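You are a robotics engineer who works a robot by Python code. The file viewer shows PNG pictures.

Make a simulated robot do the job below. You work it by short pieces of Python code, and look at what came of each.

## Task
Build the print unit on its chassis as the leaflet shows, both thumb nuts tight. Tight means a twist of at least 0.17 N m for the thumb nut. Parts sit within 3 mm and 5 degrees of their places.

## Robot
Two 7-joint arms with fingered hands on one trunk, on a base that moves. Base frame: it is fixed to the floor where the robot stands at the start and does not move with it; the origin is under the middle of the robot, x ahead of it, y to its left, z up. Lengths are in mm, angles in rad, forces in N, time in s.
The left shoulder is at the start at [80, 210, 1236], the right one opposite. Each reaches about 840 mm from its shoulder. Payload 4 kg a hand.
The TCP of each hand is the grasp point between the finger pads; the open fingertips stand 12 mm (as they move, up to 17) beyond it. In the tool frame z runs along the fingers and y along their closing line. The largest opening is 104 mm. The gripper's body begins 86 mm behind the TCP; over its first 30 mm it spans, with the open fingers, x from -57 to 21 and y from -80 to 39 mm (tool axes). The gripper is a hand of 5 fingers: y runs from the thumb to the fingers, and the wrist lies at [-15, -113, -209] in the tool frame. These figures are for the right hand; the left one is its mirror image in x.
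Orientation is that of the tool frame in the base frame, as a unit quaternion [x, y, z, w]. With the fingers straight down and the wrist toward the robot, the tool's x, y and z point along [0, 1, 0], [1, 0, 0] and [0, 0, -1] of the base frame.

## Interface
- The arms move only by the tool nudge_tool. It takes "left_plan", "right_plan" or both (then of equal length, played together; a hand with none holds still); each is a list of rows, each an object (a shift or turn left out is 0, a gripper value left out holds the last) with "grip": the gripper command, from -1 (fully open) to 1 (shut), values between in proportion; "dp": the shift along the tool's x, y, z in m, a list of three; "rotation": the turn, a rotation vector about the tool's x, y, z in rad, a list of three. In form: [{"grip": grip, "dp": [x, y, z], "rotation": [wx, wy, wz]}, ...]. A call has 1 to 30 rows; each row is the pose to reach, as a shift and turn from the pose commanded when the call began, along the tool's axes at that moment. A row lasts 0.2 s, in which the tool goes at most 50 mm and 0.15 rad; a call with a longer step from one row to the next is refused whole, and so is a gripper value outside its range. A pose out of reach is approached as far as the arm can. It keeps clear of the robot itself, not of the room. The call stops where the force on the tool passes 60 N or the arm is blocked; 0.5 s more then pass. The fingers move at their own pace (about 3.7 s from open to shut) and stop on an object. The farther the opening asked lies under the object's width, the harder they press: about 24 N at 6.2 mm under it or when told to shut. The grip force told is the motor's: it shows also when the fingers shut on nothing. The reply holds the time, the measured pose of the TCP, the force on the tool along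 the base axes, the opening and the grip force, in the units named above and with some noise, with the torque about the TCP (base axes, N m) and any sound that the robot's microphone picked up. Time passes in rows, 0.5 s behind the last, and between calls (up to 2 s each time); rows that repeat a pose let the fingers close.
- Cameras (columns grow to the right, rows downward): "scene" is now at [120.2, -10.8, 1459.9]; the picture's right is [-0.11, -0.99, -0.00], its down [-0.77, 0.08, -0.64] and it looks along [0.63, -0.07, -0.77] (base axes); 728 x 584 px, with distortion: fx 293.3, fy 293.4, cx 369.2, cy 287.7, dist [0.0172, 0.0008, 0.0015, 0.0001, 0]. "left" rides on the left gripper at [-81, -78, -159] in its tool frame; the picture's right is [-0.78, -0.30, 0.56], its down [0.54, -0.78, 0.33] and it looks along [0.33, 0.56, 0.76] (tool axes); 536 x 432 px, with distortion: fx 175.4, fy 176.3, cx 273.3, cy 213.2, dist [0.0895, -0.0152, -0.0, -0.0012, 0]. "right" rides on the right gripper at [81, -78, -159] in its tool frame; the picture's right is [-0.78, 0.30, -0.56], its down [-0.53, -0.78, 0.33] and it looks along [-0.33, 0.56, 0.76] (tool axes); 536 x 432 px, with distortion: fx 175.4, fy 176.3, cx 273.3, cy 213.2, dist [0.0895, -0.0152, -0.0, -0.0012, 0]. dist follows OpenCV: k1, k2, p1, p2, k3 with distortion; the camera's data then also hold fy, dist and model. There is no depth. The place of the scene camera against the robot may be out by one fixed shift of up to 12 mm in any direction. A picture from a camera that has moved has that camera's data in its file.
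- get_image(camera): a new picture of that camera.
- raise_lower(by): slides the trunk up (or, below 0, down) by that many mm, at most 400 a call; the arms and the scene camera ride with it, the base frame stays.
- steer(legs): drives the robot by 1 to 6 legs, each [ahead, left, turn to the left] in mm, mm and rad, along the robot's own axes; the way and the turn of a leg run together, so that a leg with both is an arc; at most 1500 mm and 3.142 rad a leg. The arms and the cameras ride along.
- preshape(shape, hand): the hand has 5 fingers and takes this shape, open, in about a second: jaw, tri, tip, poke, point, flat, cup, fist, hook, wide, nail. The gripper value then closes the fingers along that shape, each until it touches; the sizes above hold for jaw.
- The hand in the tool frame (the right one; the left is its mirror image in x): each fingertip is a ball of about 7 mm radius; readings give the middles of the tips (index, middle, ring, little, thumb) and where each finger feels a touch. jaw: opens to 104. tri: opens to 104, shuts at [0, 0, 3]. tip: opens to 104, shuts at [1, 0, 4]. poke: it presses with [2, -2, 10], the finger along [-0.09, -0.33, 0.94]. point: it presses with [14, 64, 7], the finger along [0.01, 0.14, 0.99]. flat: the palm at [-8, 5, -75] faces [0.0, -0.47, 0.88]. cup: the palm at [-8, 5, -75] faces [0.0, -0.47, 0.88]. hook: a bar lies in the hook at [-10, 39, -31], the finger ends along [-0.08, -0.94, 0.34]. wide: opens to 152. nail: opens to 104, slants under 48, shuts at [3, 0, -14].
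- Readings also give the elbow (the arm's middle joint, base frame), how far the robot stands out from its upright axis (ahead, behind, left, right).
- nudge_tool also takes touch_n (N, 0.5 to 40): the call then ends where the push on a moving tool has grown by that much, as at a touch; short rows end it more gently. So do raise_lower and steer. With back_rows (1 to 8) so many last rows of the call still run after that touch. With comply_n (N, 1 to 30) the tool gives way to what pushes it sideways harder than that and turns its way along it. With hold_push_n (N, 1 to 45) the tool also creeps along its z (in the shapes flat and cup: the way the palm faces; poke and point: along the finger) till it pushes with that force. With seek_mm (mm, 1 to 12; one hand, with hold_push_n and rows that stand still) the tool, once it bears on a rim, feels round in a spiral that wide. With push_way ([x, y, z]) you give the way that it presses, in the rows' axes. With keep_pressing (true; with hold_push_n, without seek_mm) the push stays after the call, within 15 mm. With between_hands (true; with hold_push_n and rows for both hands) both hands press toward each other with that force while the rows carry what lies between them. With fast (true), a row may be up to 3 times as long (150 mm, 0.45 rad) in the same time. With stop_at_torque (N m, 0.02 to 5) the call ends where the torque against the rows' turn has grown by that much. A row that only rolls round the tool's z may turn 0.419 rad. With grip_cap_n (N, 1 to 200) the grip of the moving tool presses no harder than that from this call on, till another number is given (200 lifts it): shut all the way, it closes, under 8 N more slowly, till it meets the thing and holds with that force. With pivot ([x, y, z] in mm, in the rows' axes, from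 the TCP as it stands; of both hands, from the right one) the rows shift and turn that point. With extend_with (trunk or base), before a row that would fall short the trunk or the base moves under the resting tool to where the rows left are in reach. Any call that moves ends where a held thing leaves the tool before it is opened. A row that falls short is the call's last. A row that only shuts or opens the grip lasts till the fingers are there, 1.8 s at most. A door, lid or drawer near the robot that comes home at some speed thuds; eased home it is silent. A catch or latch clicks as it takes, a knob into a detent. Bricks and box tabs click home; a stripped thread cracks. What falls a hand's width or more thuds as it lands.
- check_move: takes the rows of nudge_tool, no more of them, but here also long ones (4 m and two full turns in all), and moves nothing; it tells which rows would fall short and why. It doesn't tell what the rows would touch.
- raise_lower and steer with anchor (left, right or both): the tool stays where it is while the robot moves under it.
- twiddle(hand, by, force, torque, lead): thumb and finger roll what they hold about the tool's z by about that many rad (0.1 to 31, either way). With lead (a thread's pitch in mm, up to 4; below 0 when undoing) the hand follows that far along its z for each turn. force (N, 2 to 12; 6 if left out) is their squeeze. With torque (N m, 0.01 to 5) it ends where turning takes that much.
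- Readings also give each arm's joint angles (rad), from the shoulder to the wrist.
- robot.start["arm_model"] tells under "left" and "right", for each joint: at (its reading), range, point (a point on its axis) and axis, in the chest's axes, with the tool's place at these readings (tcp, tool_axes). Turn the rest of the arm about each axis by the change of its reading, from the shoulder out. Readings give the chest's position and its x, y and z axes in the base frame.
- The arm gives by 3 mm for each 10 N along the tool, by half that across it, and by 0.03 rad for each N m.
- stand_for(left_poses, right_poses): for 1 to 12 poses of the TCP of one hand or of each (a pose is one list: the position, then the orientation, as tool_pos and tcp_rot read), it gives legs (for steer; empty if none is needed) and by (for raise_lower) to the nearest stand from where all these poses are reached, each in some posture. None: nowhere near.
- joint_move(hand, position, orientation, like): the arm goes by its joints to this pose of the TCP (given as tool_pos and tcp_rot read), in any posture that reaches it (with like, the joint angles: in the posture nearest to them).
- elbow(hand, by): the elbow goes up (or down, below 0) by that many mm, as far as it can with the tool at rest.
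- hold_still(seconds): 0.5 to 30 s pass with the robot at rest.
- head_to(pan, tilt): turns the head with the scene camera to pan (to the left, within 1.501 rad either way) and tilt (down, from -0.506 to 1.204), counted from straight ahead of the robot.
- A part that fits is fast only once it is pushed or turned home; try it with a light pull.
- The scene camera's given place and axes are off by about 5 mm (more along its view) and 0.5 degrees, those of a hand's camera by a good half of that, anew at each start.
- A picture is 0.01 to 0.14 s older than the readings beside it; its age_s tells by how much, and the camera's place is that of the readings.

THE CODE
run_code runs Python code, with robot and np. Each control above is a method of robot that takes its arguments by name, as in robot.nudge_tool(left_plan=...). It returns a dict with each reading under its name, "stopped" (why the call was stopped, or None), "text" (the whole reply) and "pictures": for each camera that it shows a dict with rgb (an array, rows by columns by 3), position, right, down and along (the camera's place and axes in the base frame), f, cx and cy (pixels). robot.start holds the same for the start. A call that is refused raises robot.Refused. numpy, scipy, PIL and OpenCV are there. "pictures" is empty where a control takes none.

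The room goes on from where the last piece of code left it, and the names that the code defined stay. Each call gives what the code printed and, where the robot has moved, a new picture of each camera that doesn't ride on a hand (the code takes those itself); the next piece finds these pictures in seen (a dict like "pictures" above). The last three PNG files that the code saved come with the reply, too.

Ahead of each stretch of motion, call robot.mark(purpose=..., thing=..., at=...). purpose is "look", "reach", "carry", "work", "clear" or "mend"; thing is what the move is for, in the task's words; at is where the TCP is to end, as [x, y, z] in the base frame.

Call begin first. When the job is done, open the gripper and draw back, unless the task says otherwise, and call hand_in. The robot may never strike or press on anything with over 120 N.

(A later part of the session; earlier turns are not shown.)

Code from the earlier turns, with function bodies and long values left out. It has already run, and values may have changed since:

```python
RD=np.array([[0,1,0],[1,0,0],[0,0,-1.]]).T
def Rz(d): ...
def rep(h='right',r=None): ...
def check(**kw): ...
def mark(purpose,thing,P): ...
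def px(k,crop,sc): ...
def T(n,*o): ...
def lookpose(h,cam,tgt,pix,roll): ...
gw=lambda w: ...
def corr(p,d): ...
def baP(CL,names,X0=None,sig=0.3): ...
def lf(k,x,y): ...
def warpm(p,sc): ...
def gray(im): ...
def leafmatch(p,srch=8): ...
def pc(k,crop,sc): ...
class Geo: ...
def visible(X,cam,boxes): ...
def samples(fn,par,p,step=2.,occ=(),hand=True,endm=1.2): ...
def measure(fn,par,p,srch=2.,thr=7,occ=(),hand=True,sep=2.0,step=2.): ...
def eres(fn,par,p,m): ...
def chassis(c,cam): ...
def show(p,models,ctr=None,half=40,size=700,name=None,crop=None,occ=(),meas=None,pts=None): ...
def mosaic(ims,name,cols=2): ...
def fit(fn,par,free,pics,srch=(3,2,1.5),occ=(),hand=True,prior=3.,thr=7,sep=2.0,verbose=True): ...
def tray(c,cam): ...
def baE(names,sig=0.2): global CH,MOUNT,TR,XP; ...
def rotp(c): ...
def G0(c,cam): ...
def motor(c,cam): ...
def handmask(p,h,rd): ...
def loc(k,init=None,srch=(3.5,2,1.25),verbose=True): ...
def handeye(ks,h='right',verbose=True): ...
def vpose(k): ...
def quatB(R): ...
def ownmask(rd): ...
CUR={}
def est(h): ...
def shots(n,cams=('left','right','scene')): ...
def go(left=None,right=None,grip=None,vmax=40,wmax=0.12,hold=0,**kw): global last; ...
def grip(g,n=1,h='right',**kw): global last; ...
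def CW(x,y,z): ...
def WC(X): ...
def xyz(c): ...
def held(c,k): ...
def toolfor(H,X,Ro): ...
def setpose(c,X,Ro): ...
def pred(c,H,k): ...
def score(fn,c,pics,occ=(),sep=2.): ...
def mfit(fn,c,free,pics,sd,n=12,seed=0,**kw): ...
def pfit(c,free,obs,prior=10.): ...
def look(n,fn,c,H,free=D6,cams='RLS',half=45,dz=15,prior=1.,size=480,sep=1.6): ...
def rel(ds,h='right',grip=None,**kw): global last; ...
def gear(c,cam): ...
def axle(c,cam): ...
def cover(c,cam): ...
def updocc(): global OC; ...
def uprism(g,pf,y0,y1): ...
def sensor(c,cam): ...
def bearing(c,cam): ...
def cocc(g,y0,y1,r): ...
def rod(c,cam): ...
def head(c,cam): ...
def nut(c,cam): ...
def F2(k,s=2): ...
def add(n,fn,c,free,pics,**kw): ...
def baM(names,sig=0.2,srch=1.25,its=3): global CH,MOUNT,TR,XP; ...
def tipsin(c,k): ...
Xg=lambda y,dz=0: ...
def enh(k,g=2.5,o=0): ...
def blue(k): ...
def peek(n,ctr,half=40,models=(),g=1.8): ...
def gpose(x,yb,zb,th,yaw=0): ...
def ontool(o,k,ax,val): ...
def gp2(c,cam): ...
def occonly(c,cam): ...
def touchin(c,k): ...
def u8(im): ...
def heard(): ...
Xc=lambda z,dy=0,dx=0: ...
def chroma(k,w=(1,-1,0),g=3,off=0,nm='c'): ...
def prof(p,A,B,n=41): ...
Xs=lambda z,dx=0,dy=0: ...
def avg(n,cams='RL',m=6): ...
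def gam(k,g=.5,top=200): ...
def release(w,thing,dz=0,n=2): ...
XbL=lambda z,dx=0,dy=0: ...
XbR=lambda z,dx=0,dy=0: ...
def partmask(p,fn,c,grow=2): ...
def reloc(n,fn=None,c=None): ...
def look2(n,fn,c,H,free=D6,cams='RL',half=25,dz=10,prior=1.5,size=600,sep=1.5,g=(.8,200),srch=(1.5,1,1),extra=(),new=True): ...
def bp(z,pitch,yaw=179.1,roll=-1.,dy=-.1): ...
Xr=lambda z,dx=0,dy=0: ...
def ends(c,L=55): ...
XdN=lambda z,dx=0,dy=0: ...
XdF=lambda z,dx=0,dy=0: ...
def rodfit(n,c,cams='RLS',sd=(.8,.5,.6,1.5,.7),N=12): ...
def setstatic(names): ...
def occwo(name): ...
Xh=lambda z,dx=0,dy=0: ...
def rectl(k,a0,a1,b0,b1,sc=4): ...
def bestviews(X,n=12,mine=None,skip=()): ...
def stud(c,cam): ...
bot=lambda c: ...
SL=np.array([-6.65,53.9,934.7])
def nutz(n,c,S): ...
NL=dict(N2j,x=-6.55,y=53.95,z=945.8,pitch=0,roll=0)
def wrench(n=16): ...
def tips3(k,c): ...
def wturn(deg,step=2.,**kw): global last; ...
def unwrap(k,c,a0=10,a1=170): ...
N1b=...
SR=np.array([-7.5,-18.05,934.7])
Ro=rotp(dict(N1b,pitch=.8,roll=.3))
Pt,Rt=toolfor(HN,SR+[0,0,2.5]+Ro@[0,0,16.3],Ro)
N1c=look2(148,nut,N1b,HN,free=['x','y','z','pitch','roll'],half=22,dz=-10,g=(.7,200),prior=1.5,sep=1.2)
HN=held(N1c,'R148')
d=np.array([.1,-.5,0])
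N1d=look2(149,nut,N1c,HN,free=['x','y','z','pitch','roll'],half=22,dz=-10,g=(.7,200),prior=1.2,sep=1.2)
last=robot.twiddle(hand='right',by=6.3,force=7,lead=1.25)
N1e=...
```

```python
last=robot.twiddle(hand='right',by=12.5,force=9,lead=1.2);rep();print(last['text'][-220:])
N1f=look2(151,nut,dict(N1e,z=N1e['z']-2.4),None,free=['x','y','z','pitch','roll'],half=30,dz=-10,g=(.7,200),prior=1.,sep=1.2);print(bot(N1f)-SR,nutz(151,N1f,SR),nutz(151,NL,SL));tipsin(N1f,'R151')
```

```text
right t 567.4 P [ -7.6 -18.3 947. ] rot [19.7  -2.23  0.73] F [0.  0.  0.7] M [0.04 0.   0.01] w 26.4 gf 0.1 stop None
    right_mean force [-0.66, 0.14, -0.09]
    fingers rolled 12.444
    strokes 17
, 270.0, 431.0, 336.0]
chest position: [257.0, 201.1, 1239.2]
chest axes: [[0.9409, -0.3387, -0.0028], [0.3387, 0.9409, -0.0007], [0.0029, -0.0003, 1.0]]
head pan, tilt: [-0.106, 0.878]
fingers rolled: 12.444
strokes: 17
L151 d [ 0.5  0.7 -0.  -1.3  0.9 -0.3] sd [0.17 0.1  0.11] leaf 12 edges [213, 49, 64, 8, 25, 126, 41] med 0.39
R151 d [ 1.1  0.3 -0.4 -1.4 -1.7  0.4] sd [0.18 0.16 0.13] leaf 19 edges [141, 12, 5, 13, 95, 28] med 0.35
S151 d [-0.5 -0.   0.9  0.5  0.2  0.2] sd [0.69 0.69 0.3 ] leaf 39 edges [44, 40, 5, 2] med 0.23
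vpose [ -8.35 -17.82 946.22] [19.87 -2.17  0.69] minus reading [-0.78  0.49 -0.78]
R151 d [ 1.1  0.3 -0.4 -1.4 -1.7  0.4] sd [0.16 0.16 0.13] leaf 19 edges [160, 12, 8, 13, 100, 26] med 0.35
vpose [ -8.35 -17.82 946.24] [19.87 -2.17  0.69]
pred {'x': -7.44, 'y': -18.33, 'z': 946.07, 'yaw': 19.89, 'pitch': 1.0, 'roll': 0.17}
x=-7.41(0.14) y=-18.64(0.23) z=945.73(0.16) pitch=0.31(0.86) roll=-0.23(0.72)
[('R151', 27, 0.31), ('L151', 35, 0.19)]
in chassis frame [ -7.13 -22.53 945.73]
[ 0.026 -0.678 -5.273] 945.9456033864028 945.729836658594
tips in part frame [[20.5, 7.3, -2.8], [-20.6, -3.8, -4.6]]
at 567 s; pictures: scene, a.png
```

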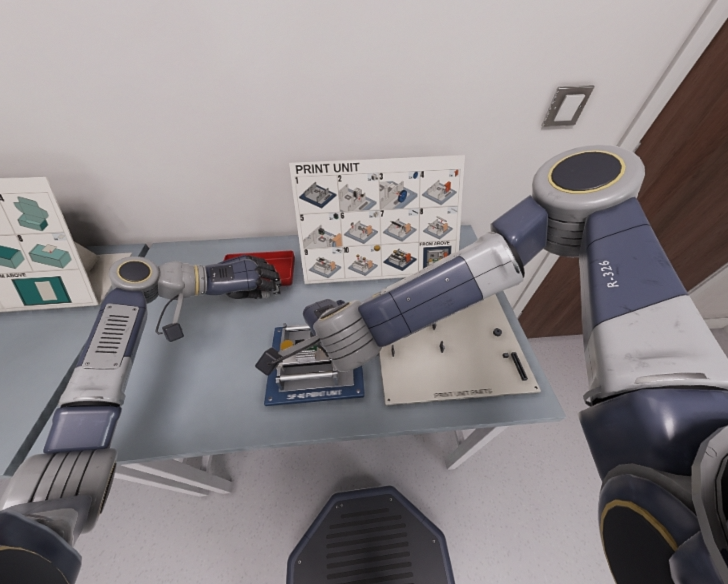

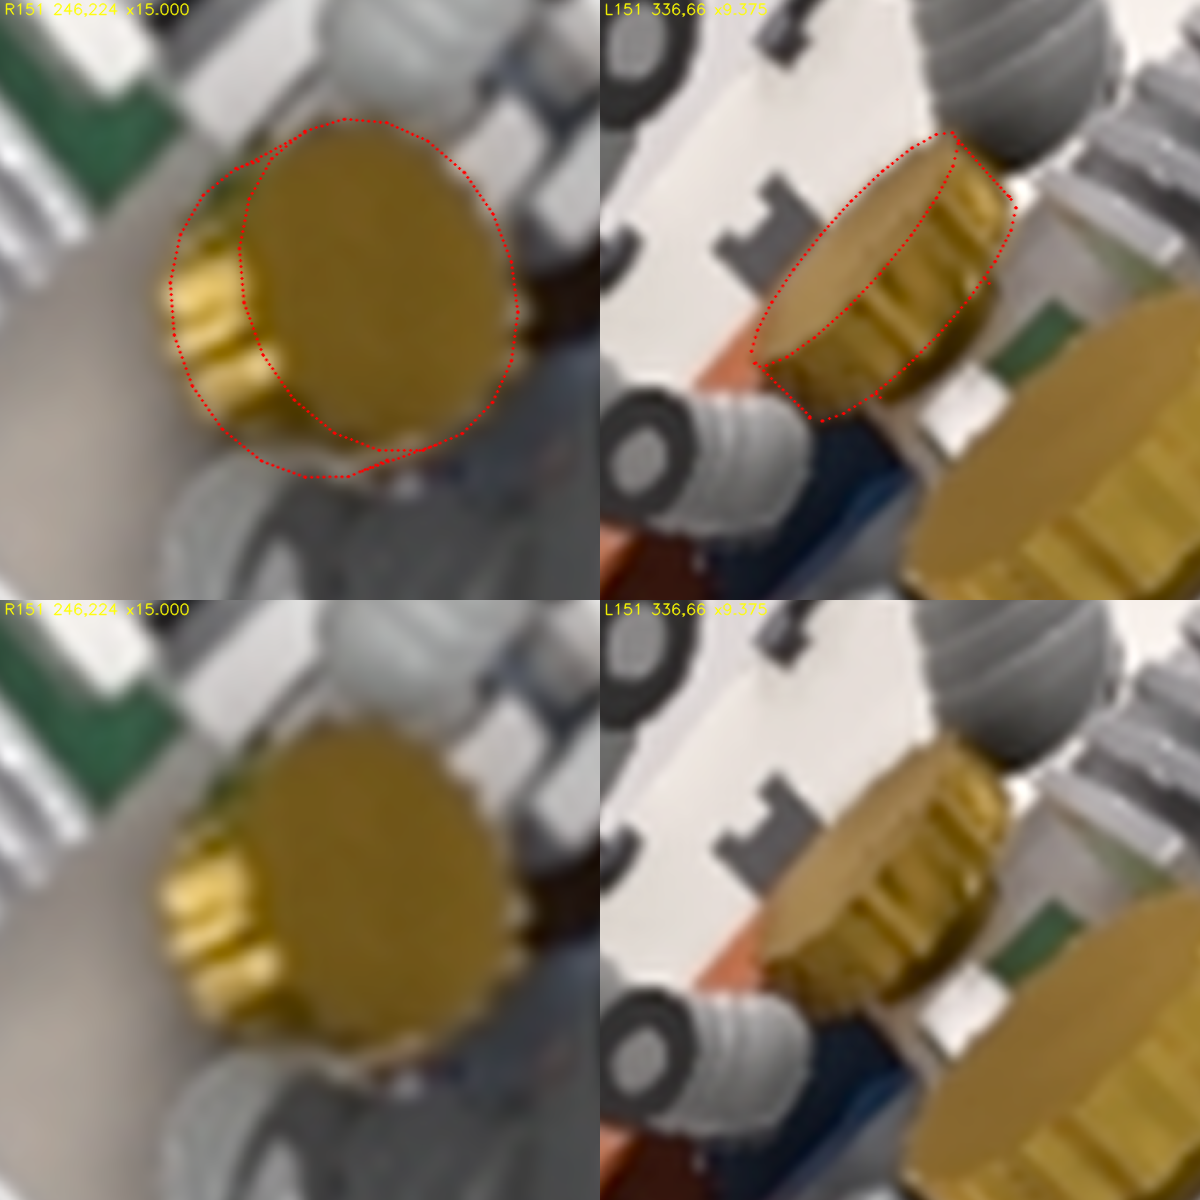

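```python
last=robot.twiddle(hand='right',by=2.2,force=12,lead=.6);rep();print(last['text'][-220:])
N1g=look2(152,nut,N1f,None,free=['x','y','z','pitch','roll'],half=30,dz=-10,g=(.7,200),prior=1.,sep=1.2);print(bot(N1g)-SR,nutz(152,N1g,SR),nutz(152,NL,SL));tipsin(N1g,'R152')
NR=dict(N1g,x=-7.45,y=-18.15,z=945.8,pitch=0,roll=0,yaw=0)
mosaic([unwrap('L%d'%n,NR) for n in(151,152)],'b.png',1)
```

```text
right t 582.9 P [ -6.2 -19.9 944.8] rot [-11.17  -2.44   0.93] F [ 0.1 -1.7  3.3] M [-0.01  0.06  0.01] w 26.4 gf 0.0 stop None
    right_mean force [-1.14, -2.54, 4.32]
    right_touch [None, None, None, None, [-2.2, -24.0, 10.4]]
    fingers rolled 2.199
    strokes 4
.0, 270.0, 431.0, 293.0]
chest position: [256.7, 201.1, 1239.3]
chest axes: [[0.9409, -0.3386, -0.0026], [0.3386, 0.9409, -0.0006], [0.0026, -0.0003, 1.0]]
head pan, tilt: [-0.106, 0.878]
fingers rolled: 2.199
strokes: 4
L152 d [ 0.3  0.6 -0.3 -1.7  1.1  0.8] sd [0.17 0.11 0.11] leaf 12 edges [211, 50, 65, 8, 26, 120, 44] med 0.39
R152 d [-0.4 -1.  -1.3 -2.4  1.3 -1. ] sd [0.19 0.15 0.14] leaf 30 edges [141, 17, 27, 119, 26] med 0.52
S152 d [-0.7 -0.3  0.7 -0.   0.4  0.1] sd [0.76 0.83 0.37] leaf 40 edges [10, 23] med 0.18
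vpose [ -7.01 -18.   944.43] [-11.15  -2.16   0.81] minus reading [-0.8   1.94 -0.37]
R152 d [-0.6 -0.9 -1.2 -2.2  1.9 -0.9] sd [0.17 0.14 0.12] leaf 30 edges [180, 17, 34, 120, 25] med 0.48
vpose [ -7.   -17.94 944.24] [-11.16  -2.19   0.79]
pred {'x': -7.41, 'y': -18.64, 'z': 945.73, 'yaw': 19.89, 'pitch': 0.31, 'roll': -0.23}
x=-7.28(0.14) y=-18.49(0.26) z=945.76(0.17) pitch=0.15(0.68) roll=-0.17(0.64)
[('R152', 25, 0.22), ('L152', 36, 0.18)]
in chassis frame [ -7.   -22.38 945.76]
touch in part frame [[-20.8, 11.0, -12.8]]
[ 0.195 -0.496 -5.244] 945.8958684471537 945.7145049601775
tips in part frame [[18.9, -9.5, -4.7], [-19.8, 6.7, -4.1]]
at 583 s; pictures: scene, a.png, b.png
```

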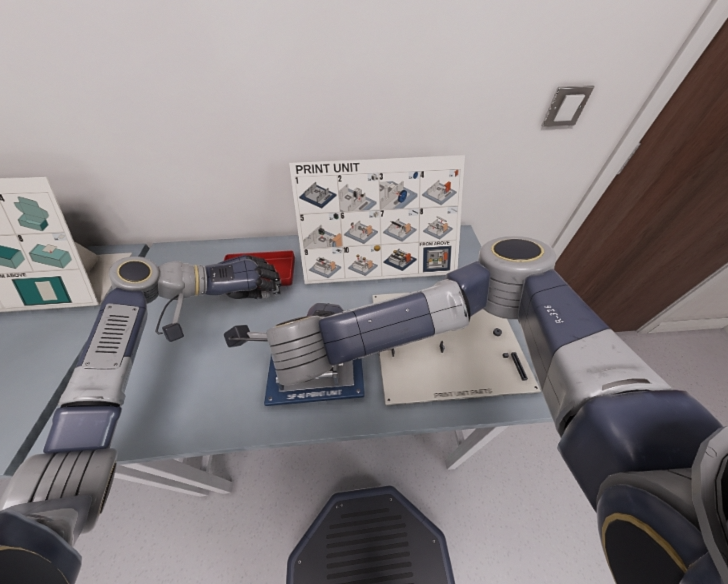

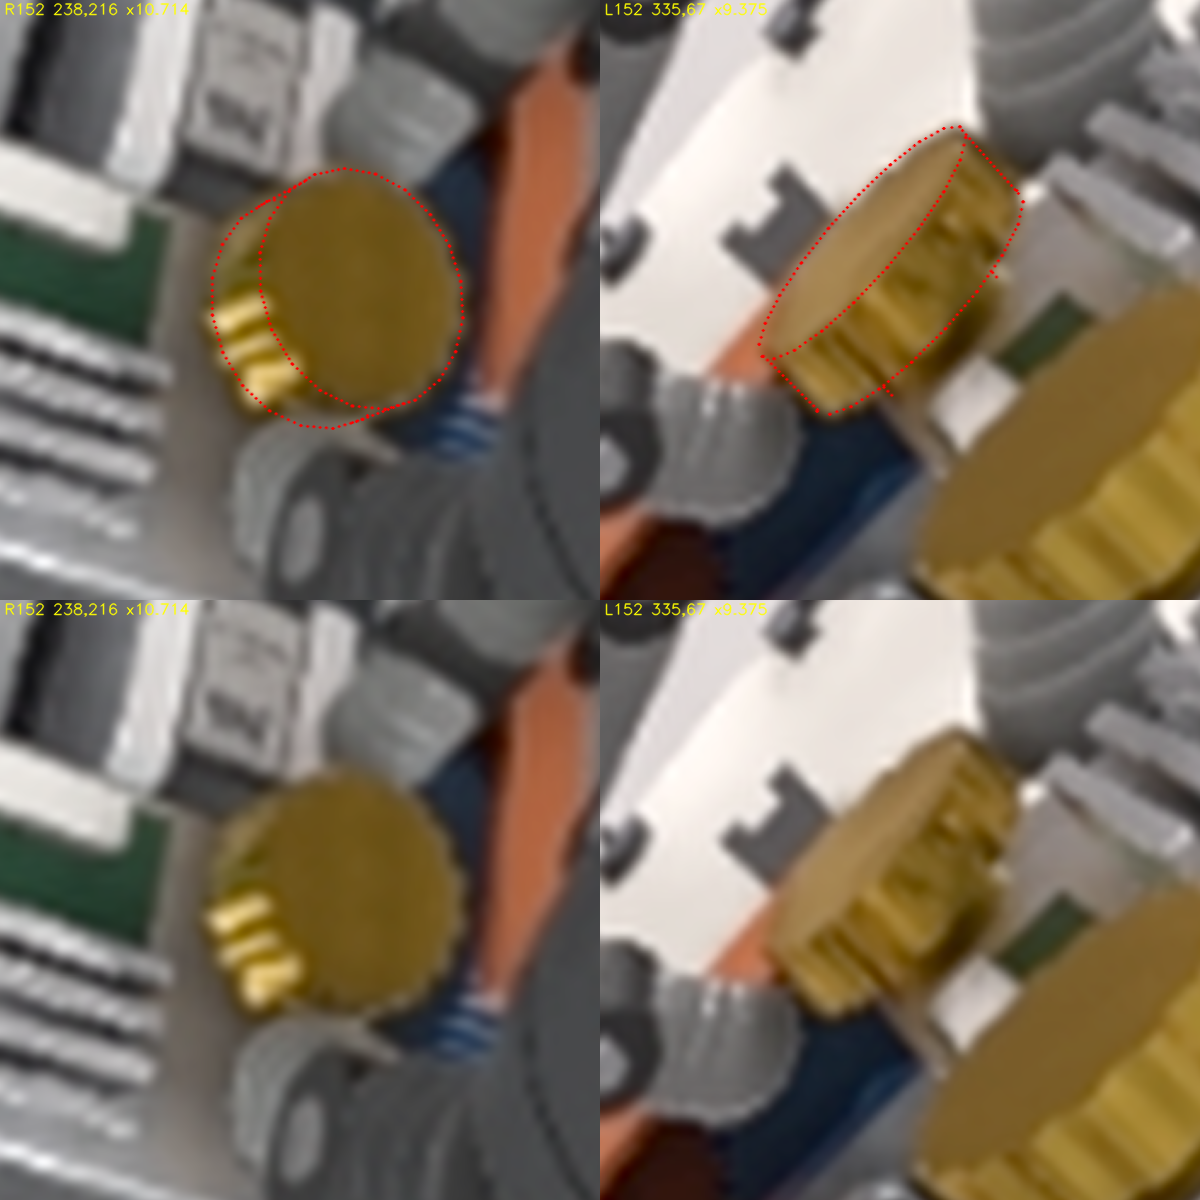

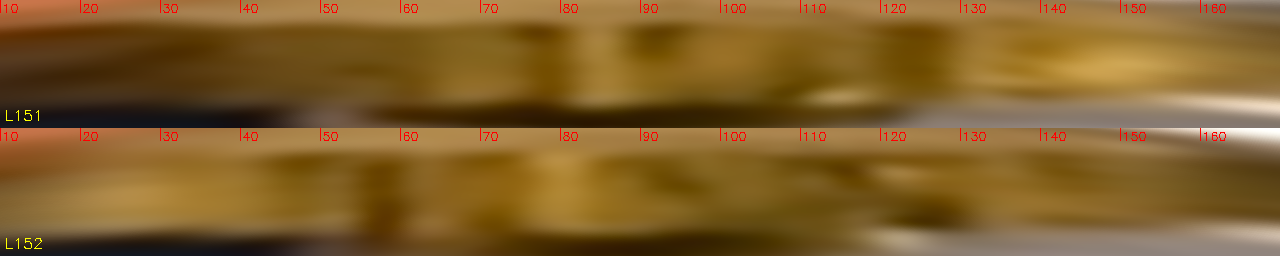

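```python
P0,R0=est('right');Rt=Rz(33)@RD;Pg=xyz(NR)+[0,0,0]-Rt@[-.2,0,0]
mark('reach','thumb nut',Pg)
go(right=[(P0+[0,0,8],Rz(3)@R0),(Pg+[0,0,20],Rt)],vmax=5,wmax=.12,grip=gw(36))
assert last['stopped'] is None
e=est('right');last=robot.preshape(shape='tri',hand='right');CUR['right']=(last['clock'],)+tuple(e);rep()
assert last['stopped'] is None
shots(153)
go(right=[(Pg+[0,0,16],Rt),(Pg+[0,0,8],Rt)],vmax=1.0,grip=gw(33))
peek(154,xyz(NR),35,[(nut,NR)],1.2);tips3('R154',NR)
```

```text
right t 585.7 P [ -7.5 -19.4 965.7] rot [33.   -0.11  0.33] F [-0.6 -0.9 -0.6] M [ 0.    0.   -0.01] w 35.1 gf 0.0 stop None
    right joints allow a turn about the tool's z of [2.094, -3.491]
right t 586.6 P [ -7.4 -19.4 965.6] rot [33.   -0.11  0.33] F [0.5 0.4 0.1] M [0.   0.   0.01] w 100.4 gf 0.1 stop None
L153 d [ 0.4  0.7 -0.  -1.4  1.2 -0.1] sd [0.18 0.1  0.11] leaf 12 edges [215, 49, 66, 4, 8, 30, 130, 35] med 0.43
R153 d [-0.4  0.9  1.  -0.4  0.9 -1.7] sd [0.2  0.16 0.15] leaf 12 edges [133, 24, 7, 10, 20, 101, 28] med 0.42
S153 d [-0.6 -0.4  0.8  0.   0.4  0.4] sd [0.66 0.7  0.3 ] leaf 40 edges [48, 38, 8] med 0.25
vpose [ -8.43 -19.12 965.23] [33.05 -0.11  0.35] minus reading [-1.06  0.29 -0.37]
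right t 589.4 P [ -6.8 -20.  954.9] rot [33.   -0.04 -0.25] F [-0.2  0.2  0.6] M [0.01 0.01 0.  ] w 34.4 gf 0.0 stop None
    right joints allow a turn about the tool's z of [2.094, -3.491]
L154 d [ 0.4  0.7 -0.1 -1.4  1.2 -0.1] sd [0.17 0.1  0.11] leaf 12 edges [219, 52, 65, 8, 1, 21, 130, 37] med 0.43
R154 d [-0.8 -0.3  0.4  0.1  0.8 -1.3] sd [0.18 0.16 0.14] leaf 11 edges [141, 20, 2, 11, 22, 103, 29] med 0.42
S154 d [-0.7 -0.4  0.8  0.   0.5  0.4] sd [0.68 0.71 0.3 ] leaf 40 edges [52, 37, 8] med 0.28
vpose [ -7.1  -18.91 954.57] [33.05 -0.   -0.18] minus reading [-0.25  1.05 -0.33]
touch []
tips [[7.9, -3.1, 950.5], [17.3, -17.8, 950.3], [1.7, -47.3, 1009.5], [6.9, -56.8, 1016.3], [-27.2, -36.3, 951.7]] [[8.2, 23.2, 4.0], [-9.2, 22.8, 4.3], [-25.3, -6.6, -54.9], [-36.0, -7.6, -61.6], [0.1, -24.5, 2.9]]
tips [[15.3, 18.8, 4.7], [24.5, 4.0, 4.5], [-20.2, -14.0, 5.9]] ang [  51.    9. -145.] rad [24.2 24.8 24.6]
at 589 s; pictures: scene, a.png
```

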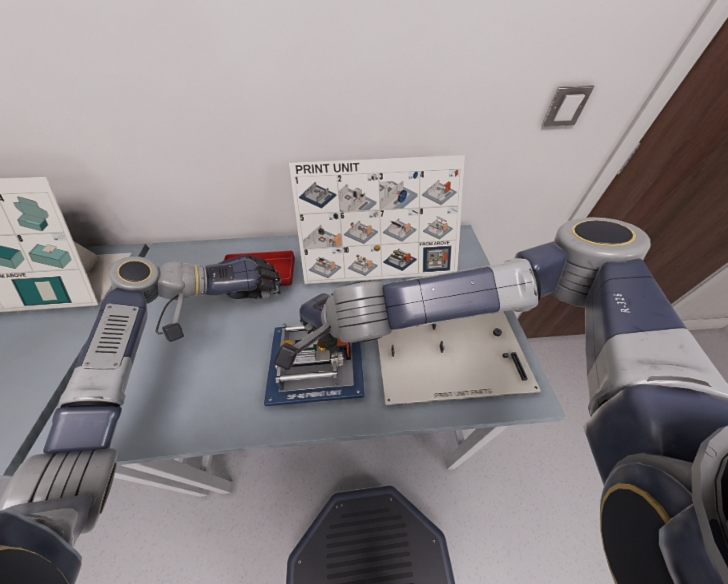

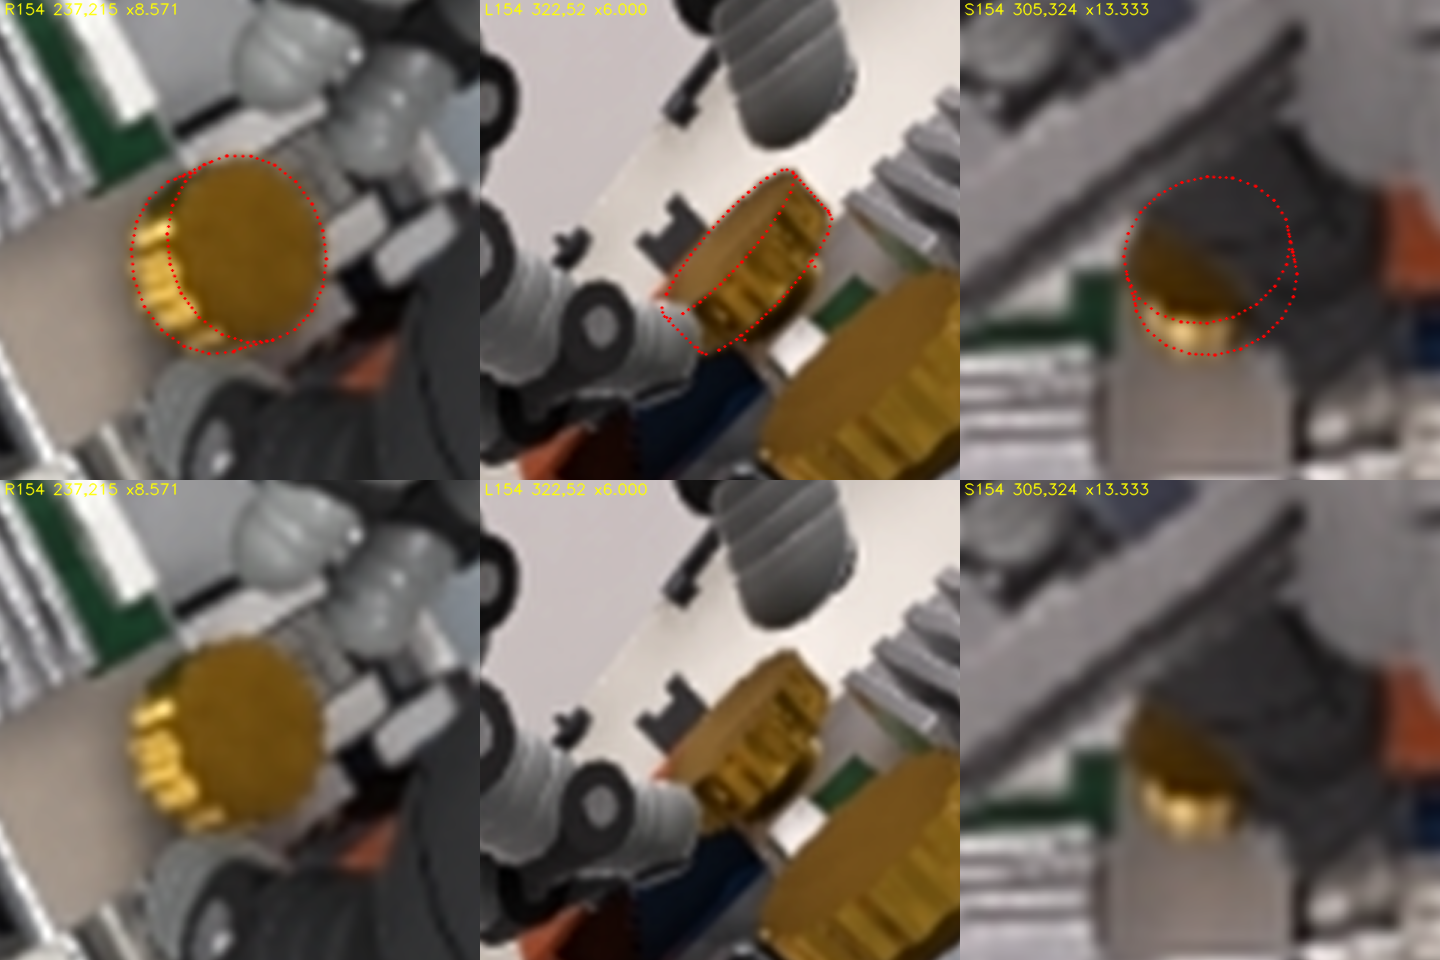

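```python
go(right=[(Pg+[0,0,.3],Rt)],vmax=3,touch_n=4)
assert last['stopped'] is None
shots(155);P0,R0=est('right');d=Pg-[0,0,.2]-P0;print(d)
assert np.abs(d).max()<2.5
mark('work','thumb nut',Pg)
rel([d]*2,grip=gw(28),grip_cap_n=30)
grip(1,3,grip_cap_n=30)
peek(156,xyz(NR),30,[(nut,NR)],1.2);tips3('R156',NR)
```

```text
right t 590.5 P [ -6.6 -19.8 945.9] rot [33.   -0.04 -0.25] F [ 0.1 -0.5  1. ] M [0.02 0.01 0.02] w 34.4 gf 0.1 stop None
    right joints allow a turn about the tool's z of [2.094, -3.491]
L155 d [ 0.4  0.7 -0.1 -1.4  1.1 -0.2] sd [0.17 0.1  0.11] leaf 12 edges [218, 47, 64, 8, 22, 125, 39] med 0.4
R155 d [-0.4  0.5 -0.8 -0.6  0.2  0.5] sd [0.17 0.16 0.14] leaf 12 edges [140, 16, 14, 21, 101, 29] med 0.42
S155 d [-0.7 -0.4  0.9  0.   0.4  0.3] sd [0.68 0.71 0.3 ] leaf 40 edges [52, 36, 4] med 0.26
vpose [ -7.56 -18.32 946.18] [33.08  0.02 -0.15] minus reading [-0.96  1.44  0.28]
[ 0.     0.335 -0.578]
right t 591.6 P [ -7.1 -18.2 944.9] rot [33.   -0.07 -0.14] F [ 0.4 -0.4  0. ] M [ 0.03  0.01 -0.02] w 26.4 gf 0.1 stop None
    right joints allow a turn about the tool's z of [2.094, -3.491]
right t 593.2 P [ -7.4 -17.3 944.8] rot [33.09 -0.07 -0.14] F [-3.2 -0.7  0.7] M [-0.01  0.04 -0.01] w 13.3 gf 23.7 stop None
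    right_mean force [-1.06, 0.3, -0.15]
    right_touch [[5.6, 10.8, 4.5], [-7.2, 11.4, 4.7], None, None, [-0.2, -11.7, 2.9]]
    right joints allow a turn about the tool's z of [2.094, -3.491]
[8.8, 13.7, 4.1] [0.1, -15.7, 3.1]
L156 d [ 0.4  0.7 -0.  -1.4  1.1  0.2] sd [0.17 0.1  0.11] leaf 12 edges [219, 49, 65, 8, 18, 114, 42] med 0.42
R156 d [-0.1  0.4  0.6 -0.5  0.6 -0.2] sd [0.16 0.15 0.14] leaf 12 edges [135, 15, 14, 20, 95, 29] med 0.37
S156 d [-0.7 -0.3  0.8  0.1  0.5  0.4] sd [0.69 0.7  0.3 ] leaf 40 edges [54, 37, 5] med 0.26
vpose [ -8.89 -18.15 943.72] [33.12  0.05 -0.1 ] minus reading [-1.47 -0.86 -1.08]
touch [[-2.8, -11.4, 939.2], [4.9, -21.7, 939.0], None, None, [-18.2, -28.7, 940.8]]
tips [[-2.1, -7.1, 939.6], [7.8, -21.8, 939.6], [-0.6, -46.7, 1006.1], [5.7, -55.6, 1014.1], [-21.7, -30.7, 940.6]] [[8.8, 13.7, 4.1], [-8.9, 13.8, 4.1], [-25.0, -7.2, -62.3], [-35.9, -6.9, -70.3], [0.1, -15.7, 3.1]]
tips [[5.2, 14.8, -6.2], [15.0, 0.1, -6.2], [-14.6, -8.5, -5.2]] ang [  71.    0. -150.] rad [15.7 15.  16.9]
at 593 s; pictures: scene, a.png
```

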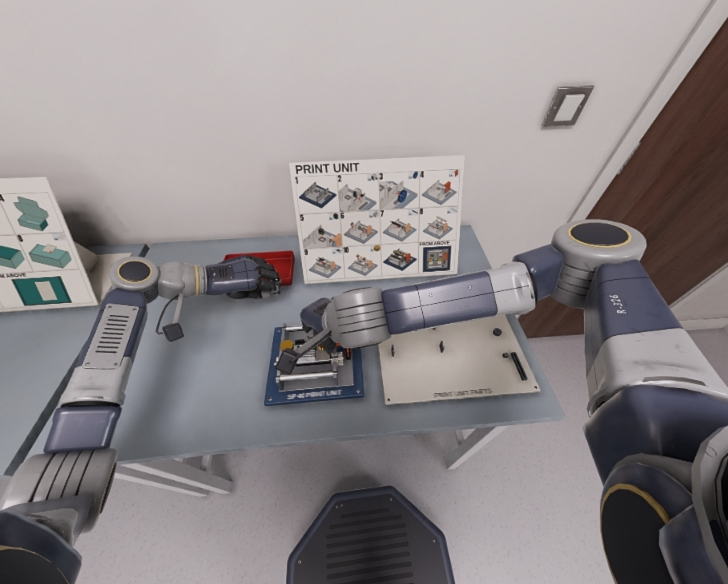

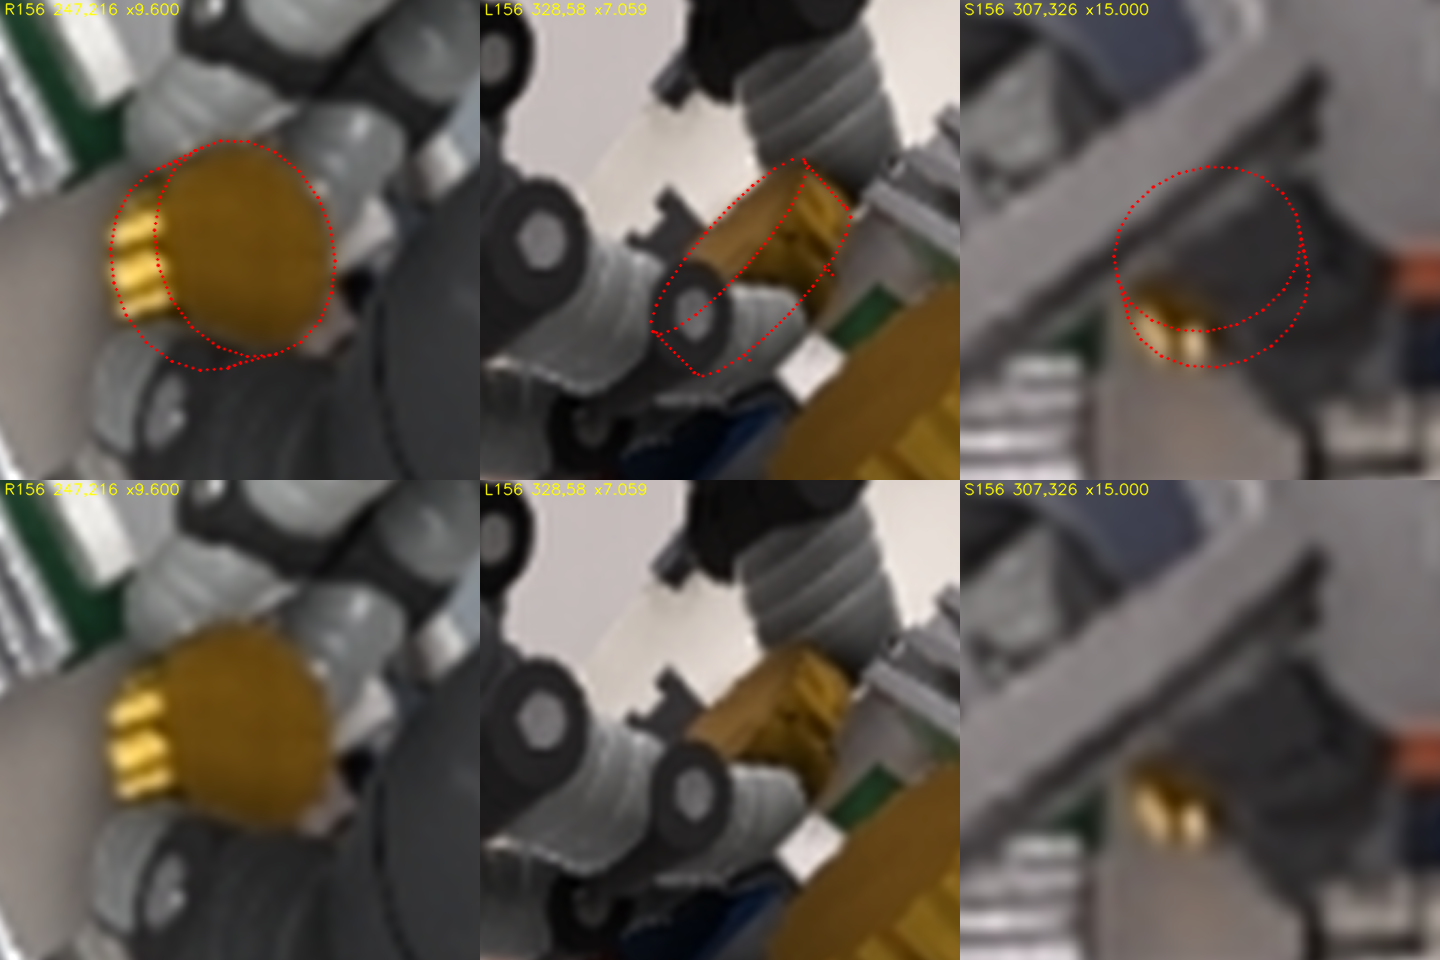

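```python
rows=[{'rotation':[0,0,float(np.radians(2*(i+1)))],'dp':[0,0,-.0005*min(1,(i+1)/3)]} for i in range(10)]
last=robot.nudge_tool(right_plan=rows,stop_at_torque=.24);rep();heard()
peek(157,xyz(NR),30,[(nut,NR)],1.2);tips3('R157',NR)
mosaic([unwrap('L%d'%n,NR) for n in(153,155,156,157)],'b.png',1)
```

```text
right t 595.7 P [ -9.3 -17.2 944.8] rot [13.37  0.11 -0.2 ] F [-3.2 -0.6  0.5] M [-0.02  0.02  0.11] w 12.1 gf 23.9 stop None
    right_touch [[8.0, 7.9, 4.0], [-6.1, 11.1, 3.4], None, None, [-3.5, -12.1, 2.8]]
    right joints allow a turn about the tool's z of [1.745, -3.84]
sound: []
L157 d [ 0.7  0.8 -0.2 -1.5  0.9 -0.1] sd [0.17 0.11 0.11] leaf 12 edges [215, 49, 62, 8, 17, 116, 44] med 0.39
R157 d [-0.4 -0.8  0.8  0.6 -0.3 -0.5] sd [0.17 0.13 0.14] leaf 27 edges [125, 14, 6, 3, 110, 27] med 0.43
S157 d [-0.9 -0.1  0.8  0.3  0.4  0.2] sd [0.7  0.66 0.29] leaf 40 edges [53, 36, 4, 2] med 0.21
vpose [ -8.9  -16.38 944.02] [13.44  0.03 -0.31] minus reading [ 0.36  0.85 -0.78]
touch [[-2.9, -10.6, 940.0], [3.6, -23.5, 940.6], None, None, [-19.5, -26.7, 941.3]]
tips [[0.7, -7.6, 940.2], [8.1, -24.6, 939.9], [-5.7, -45.2, 1010.2], [-5.5, -57.6, 1014.2], [-22.5, -27.5, 941.4]] [[10.0, 12.2, 3.7], [-8.2, 15.2, 4.1], [-25.2, -3.3, -66.0], [-37.3, -6.2, -70.0], [-3.6, -15.2, 2.7]]
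tips [[8.1, 14.3, -5.6], [15.2, -2.7, -5.9], [-15.4, -5.3, -4.4]] ang [  61.  -10. -161.] rad [16.4 15.5 16.3]
at 596 s; pictures: scene, a.png, b.png
```

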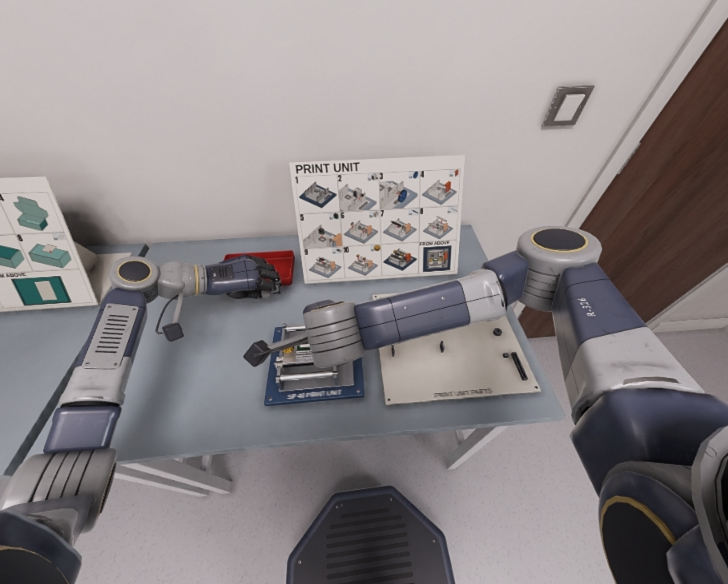

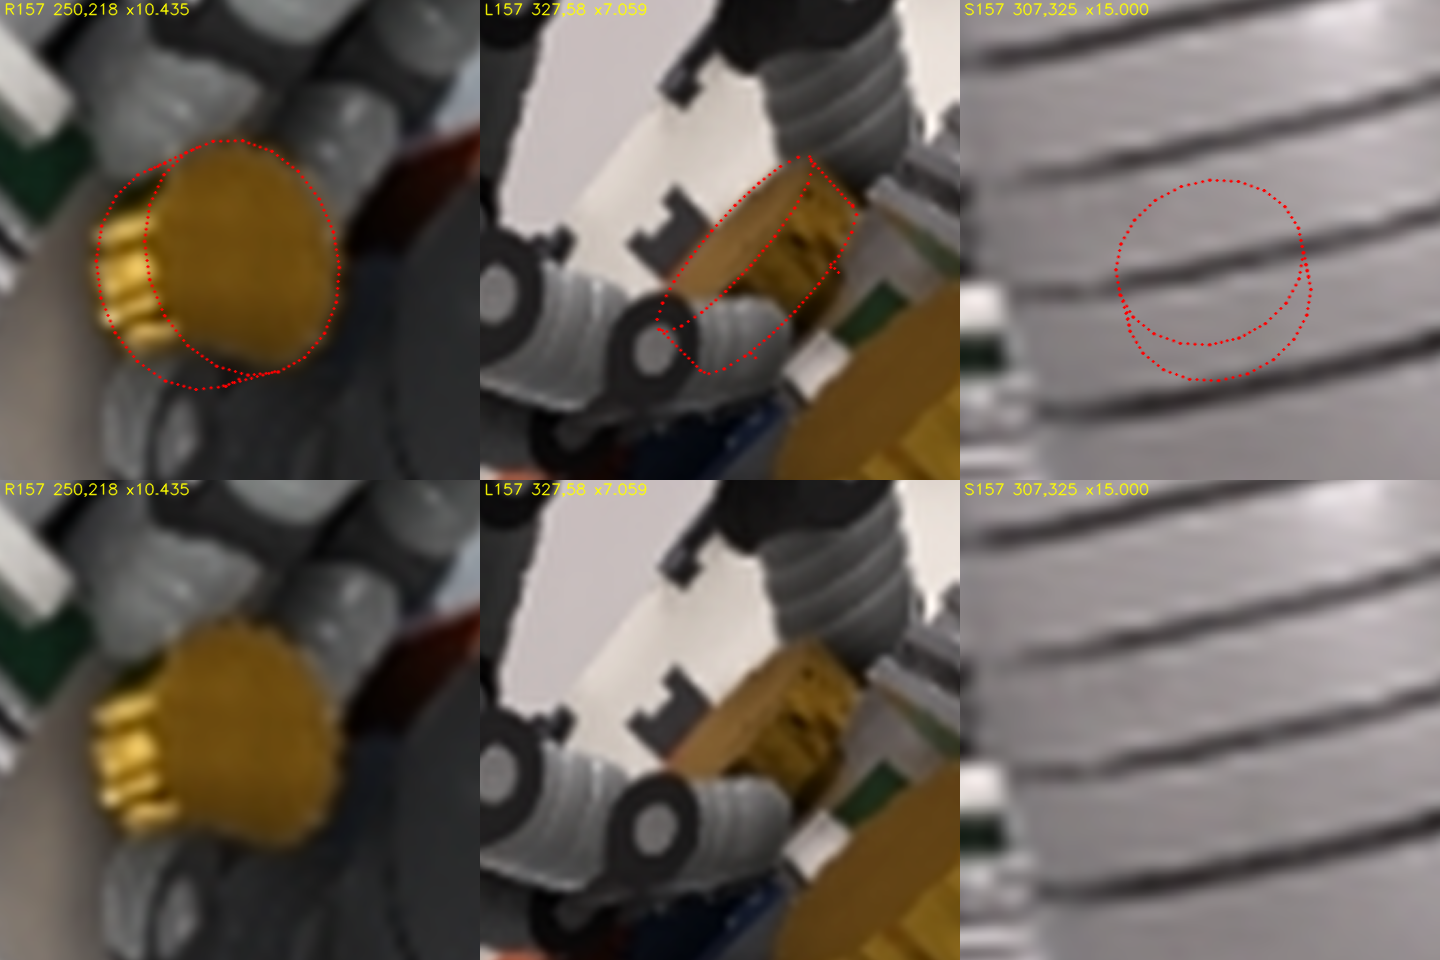

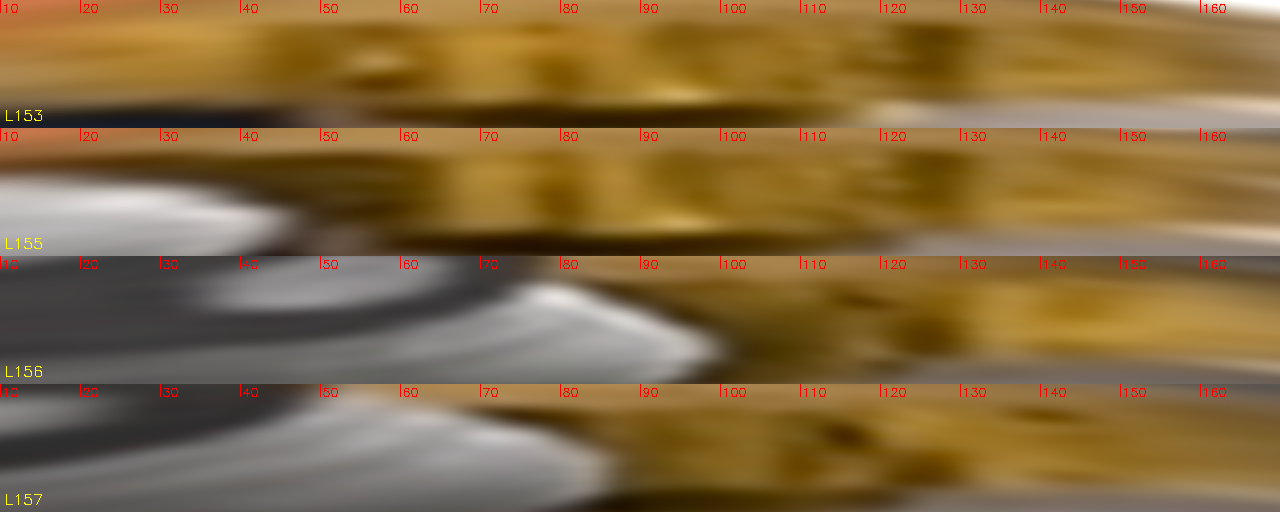

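```python
wturn(14,stop_at_torque=.14)
peek(158,xyz(NR),30,[(nut,NR)],1.2);tips3('R158',NR)
mosaic([unwrap('L%d'%n,NR) for n in(155,157,158)],'b.png',1)
```

```text
right t 598.6 P [ -7.9 -14.  945.9] rot [-0.59 -0.29  0.22] F [ 0.4  6.9 -1.3] M [ 0.02 -0.    0.18] w 12.4 gf 23.8 stop None
    right_touch [[5.2, 7.2, 3.3], [-8.8, 11.2, 3.3], None, None, [5.9, -9.4, 2.6]]
    right joints allow a turn about the tool's z of [1.571, -4.189]
sound: []
[0.02, -0.01, 0.18] [[8.9, 8.9, 3.1], [-9.8, 15.2, 4.1], [6.7, -10.6, 2.2]]
L158 d [-0.1  0.1 -1.6 -1.1 -0.7  0.5] sd [0.17 0.1  0.11] leaf 12 edges [211, 49, 66, 8, 17, 108, 40] med 0.41
R158 d [ 0.5  0.4  1.   2.6 -2.2 -6.9] sd [0.19 0.14 0.15] leaf 29 edges [67, 26, 21, 119, 26] med 0.53
S158 d [-0.3 -0.3  0.7  0.   0.4  0.4] sd [0.67 0.79 0.33] leaf 40 edges [38, 23] med 0.23
vpose [ -7.84 -13.15 944.51] [-0.2  -0.17  0.12] minus reading [ 0.08  0.8  -1.39]
touch [[-0.5, -11.8, 941.2], [3.7, -25.7, 941.2], None, None, [-17.1, -11.2, 941.9]]
tips [[1.2, -8.1, 941.5], [7.7, -26.7, 940.4], [-10.9, -42.4, 1010.4], [-13.7, -54.6, 1014.4], [-18.3, -10.4, 942.3]] [[8.9, 8.9, 3.1], [-9.8, 15.2, 4.1], [-25.2, -3.3, -66.0], [-37.3, -6.2, -70.0], [6.7, -10.6, 2.2]]
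tips [[8.6, 13.9, -4.3], [14.8, -4.8, -5.4], [-11.0, 11.7, -3.5]] ang [ 58. -18. 133.] rad [16.3 15.6 16.1]
at 599 s; pictures: scene, a.png, b.png
```

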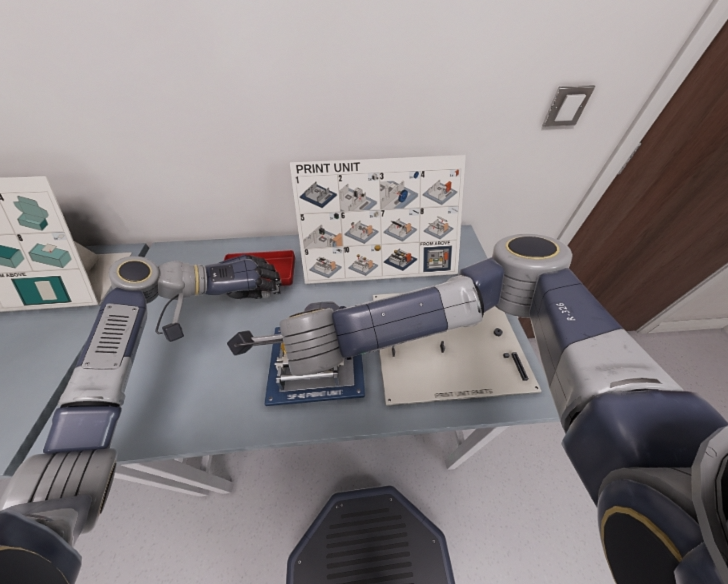

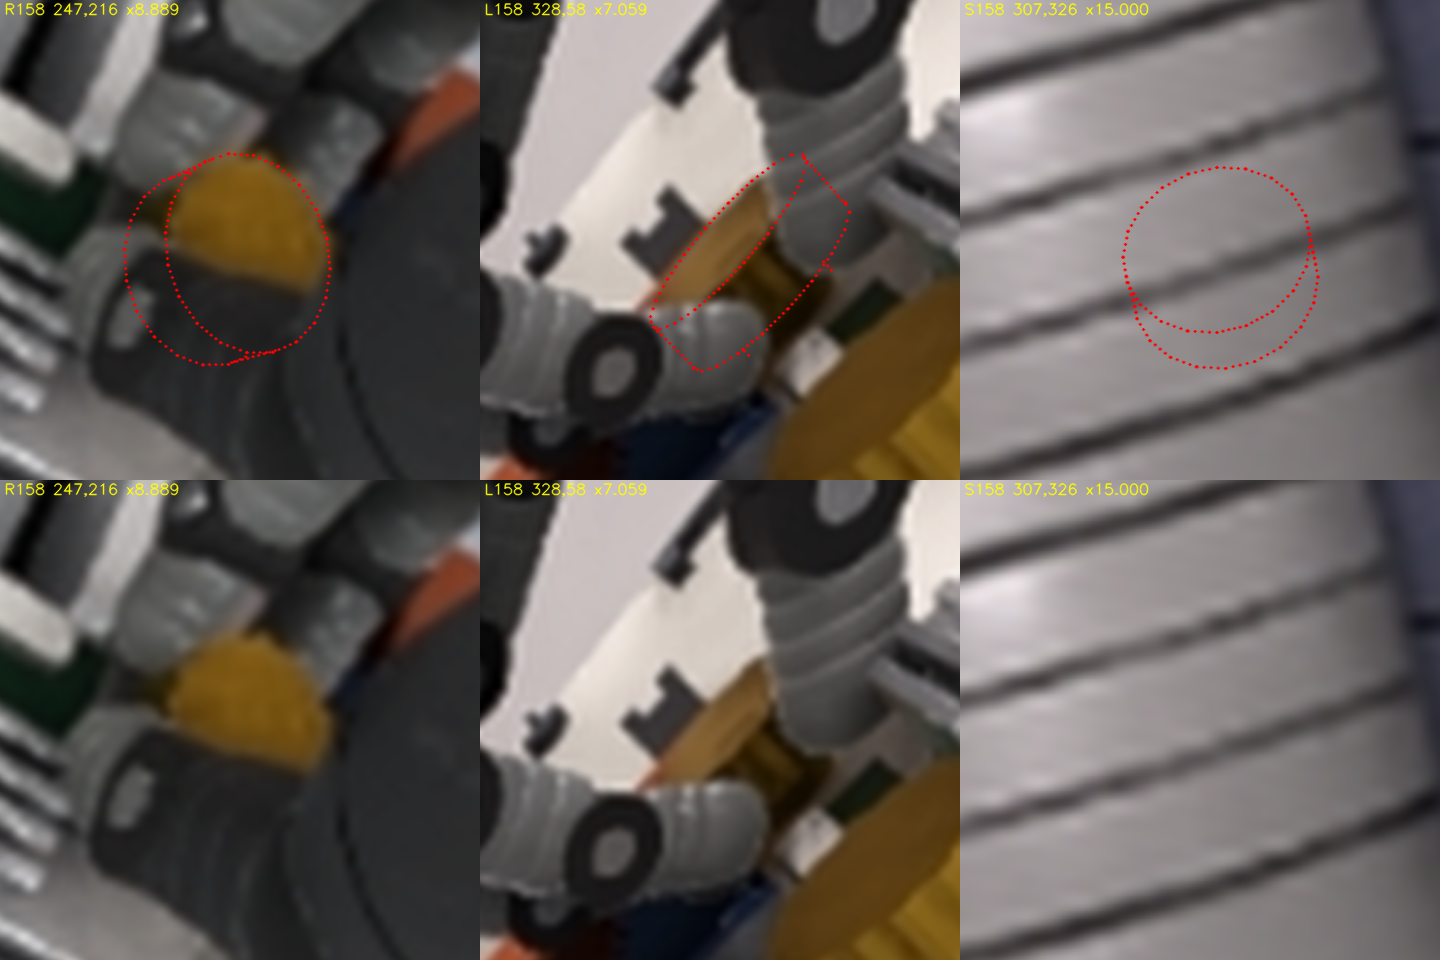

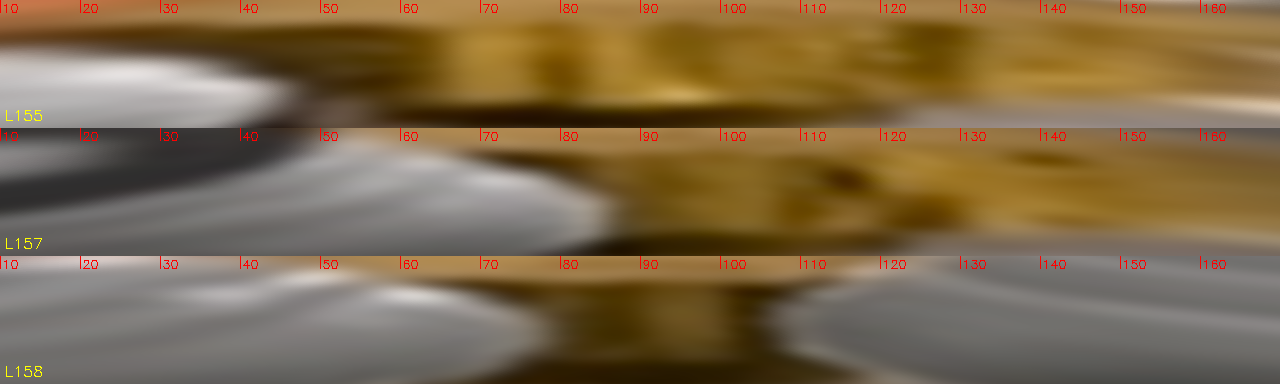

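```python
Rt=Rz(33)@RD;Pg=xyz(NR)+[0,0,0]+Rt@[-.9,0,0]
mark('mend','thumb nut',Pg)
last=robot.nudge_tool(right_plan=[{'grip':gw(31)}]*2);rep()
shots(159)
assert not any(last.get('right_touch') or [])
go(right=[(Pg,Rt)],vmax=3,wmax=.1,touch_n=4)
peek(160,xyz(NR),30,[(nut,NR)],1.2);tips3('R160',NR);print(Pg-est('right')[0])
mosaic([unwrap('L%d'%n,NR) for n in(153,155,159,160)],'b.png',1)
```

```text
right t 600.8 P [ -8.3 -14.9 946.2] rot [-0.69 -0.23  0.12] F [ 0.3 -1.2  0.5] M [-0.    0.01  0.01] w 30.4 gf 0.0 stop None
    right_mean force [0.89, 1.89, -0.98]
    right joints allow a turn about the tool's z of [1.571, -4.189]
L159 d [ 0.3 -0.1 -0.8 -0.7  0.1 -0.4] sd [0.17 0.11 0.11] leaf 12 edges [208, 46, 64, 8, 21, 119, 44] med 0.38
R159 d [-0.1  0.7  0.9 -1.6 -0.4 -1.9] sd [0.17 0.14 0.14] leaf 30 edges [68, 26, 27, 122, 27] med 0.46
S159 d [-0.7 -0.5  0.9 -0.1  0.6  0.5] sd [0.74 0.82 0.34] leaf 40 edges [36, 23] med 0.2
vpose [ -8.11 -14.02 944.92] [-0.68 -0.16  0.07] minus reading [ 0.22  0.83 -1.28]
right t 602.7 P [ -5.7 -23.2 948.2] rot [32.52  0.29 -0.14] F [-0.3 -0.9  0.3] M [ 0.02 -0.    0.01] w 30.4 gf 0.0 stop None
    right joints allow a turn about the tool's z of [2.094, -3.491]
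L160 d [ 0.3 -0.1 -0.8 -0.6 -0.1 -0.6] sd [0.17 0.1  0.11] leaf 12 edges [220, 50, 64, 8, 1, 20, 130, 42] med 0.41
R160 d [-0.5 -0.7  1.5  0.5 -1.5  1.1] sd [0.17 0.15 0.14] leaf 12 edges [141, 14, 2, 13, 21, 107, 27] med 0.45
S160 d [-0.7 -0.4  0.7 -0.   0.6  0.6] sd [0.71 0.71 0.3 ] leaf 40 edges [51, 37, 7] med 0.23
vpose [ -7.04 -22.21 945.79] [32.55  0.36 -0.07] minus reading [-1.29  0.97 -2.41]
touch []
tips [[7.2, -7.3, 941.3], [16.7, -21.0, 941.8], [1.8, -51.0, 1001.3], [7.6, -61.1, 1006.5], [-26.9, -39.8, 943.3]] [[8.1, 22.0, 4.4], [-8.6, 22.4, 3.8], [-25.4, -6.9, -55.5], [-37.0, -7.6, -60.8], [-0.4, -24.4, 2.6]]
tips [[14.6, 14.6, -4.5], [23.9, 0.7, -4.0], [-20.0, -17.5, -2.5]] ang [  45.    2. -139.] rad [20.6 23.9 26.6]
[0.077 3.304 0.013]
at 603 s; pictures: scene, a.png, b.png
```

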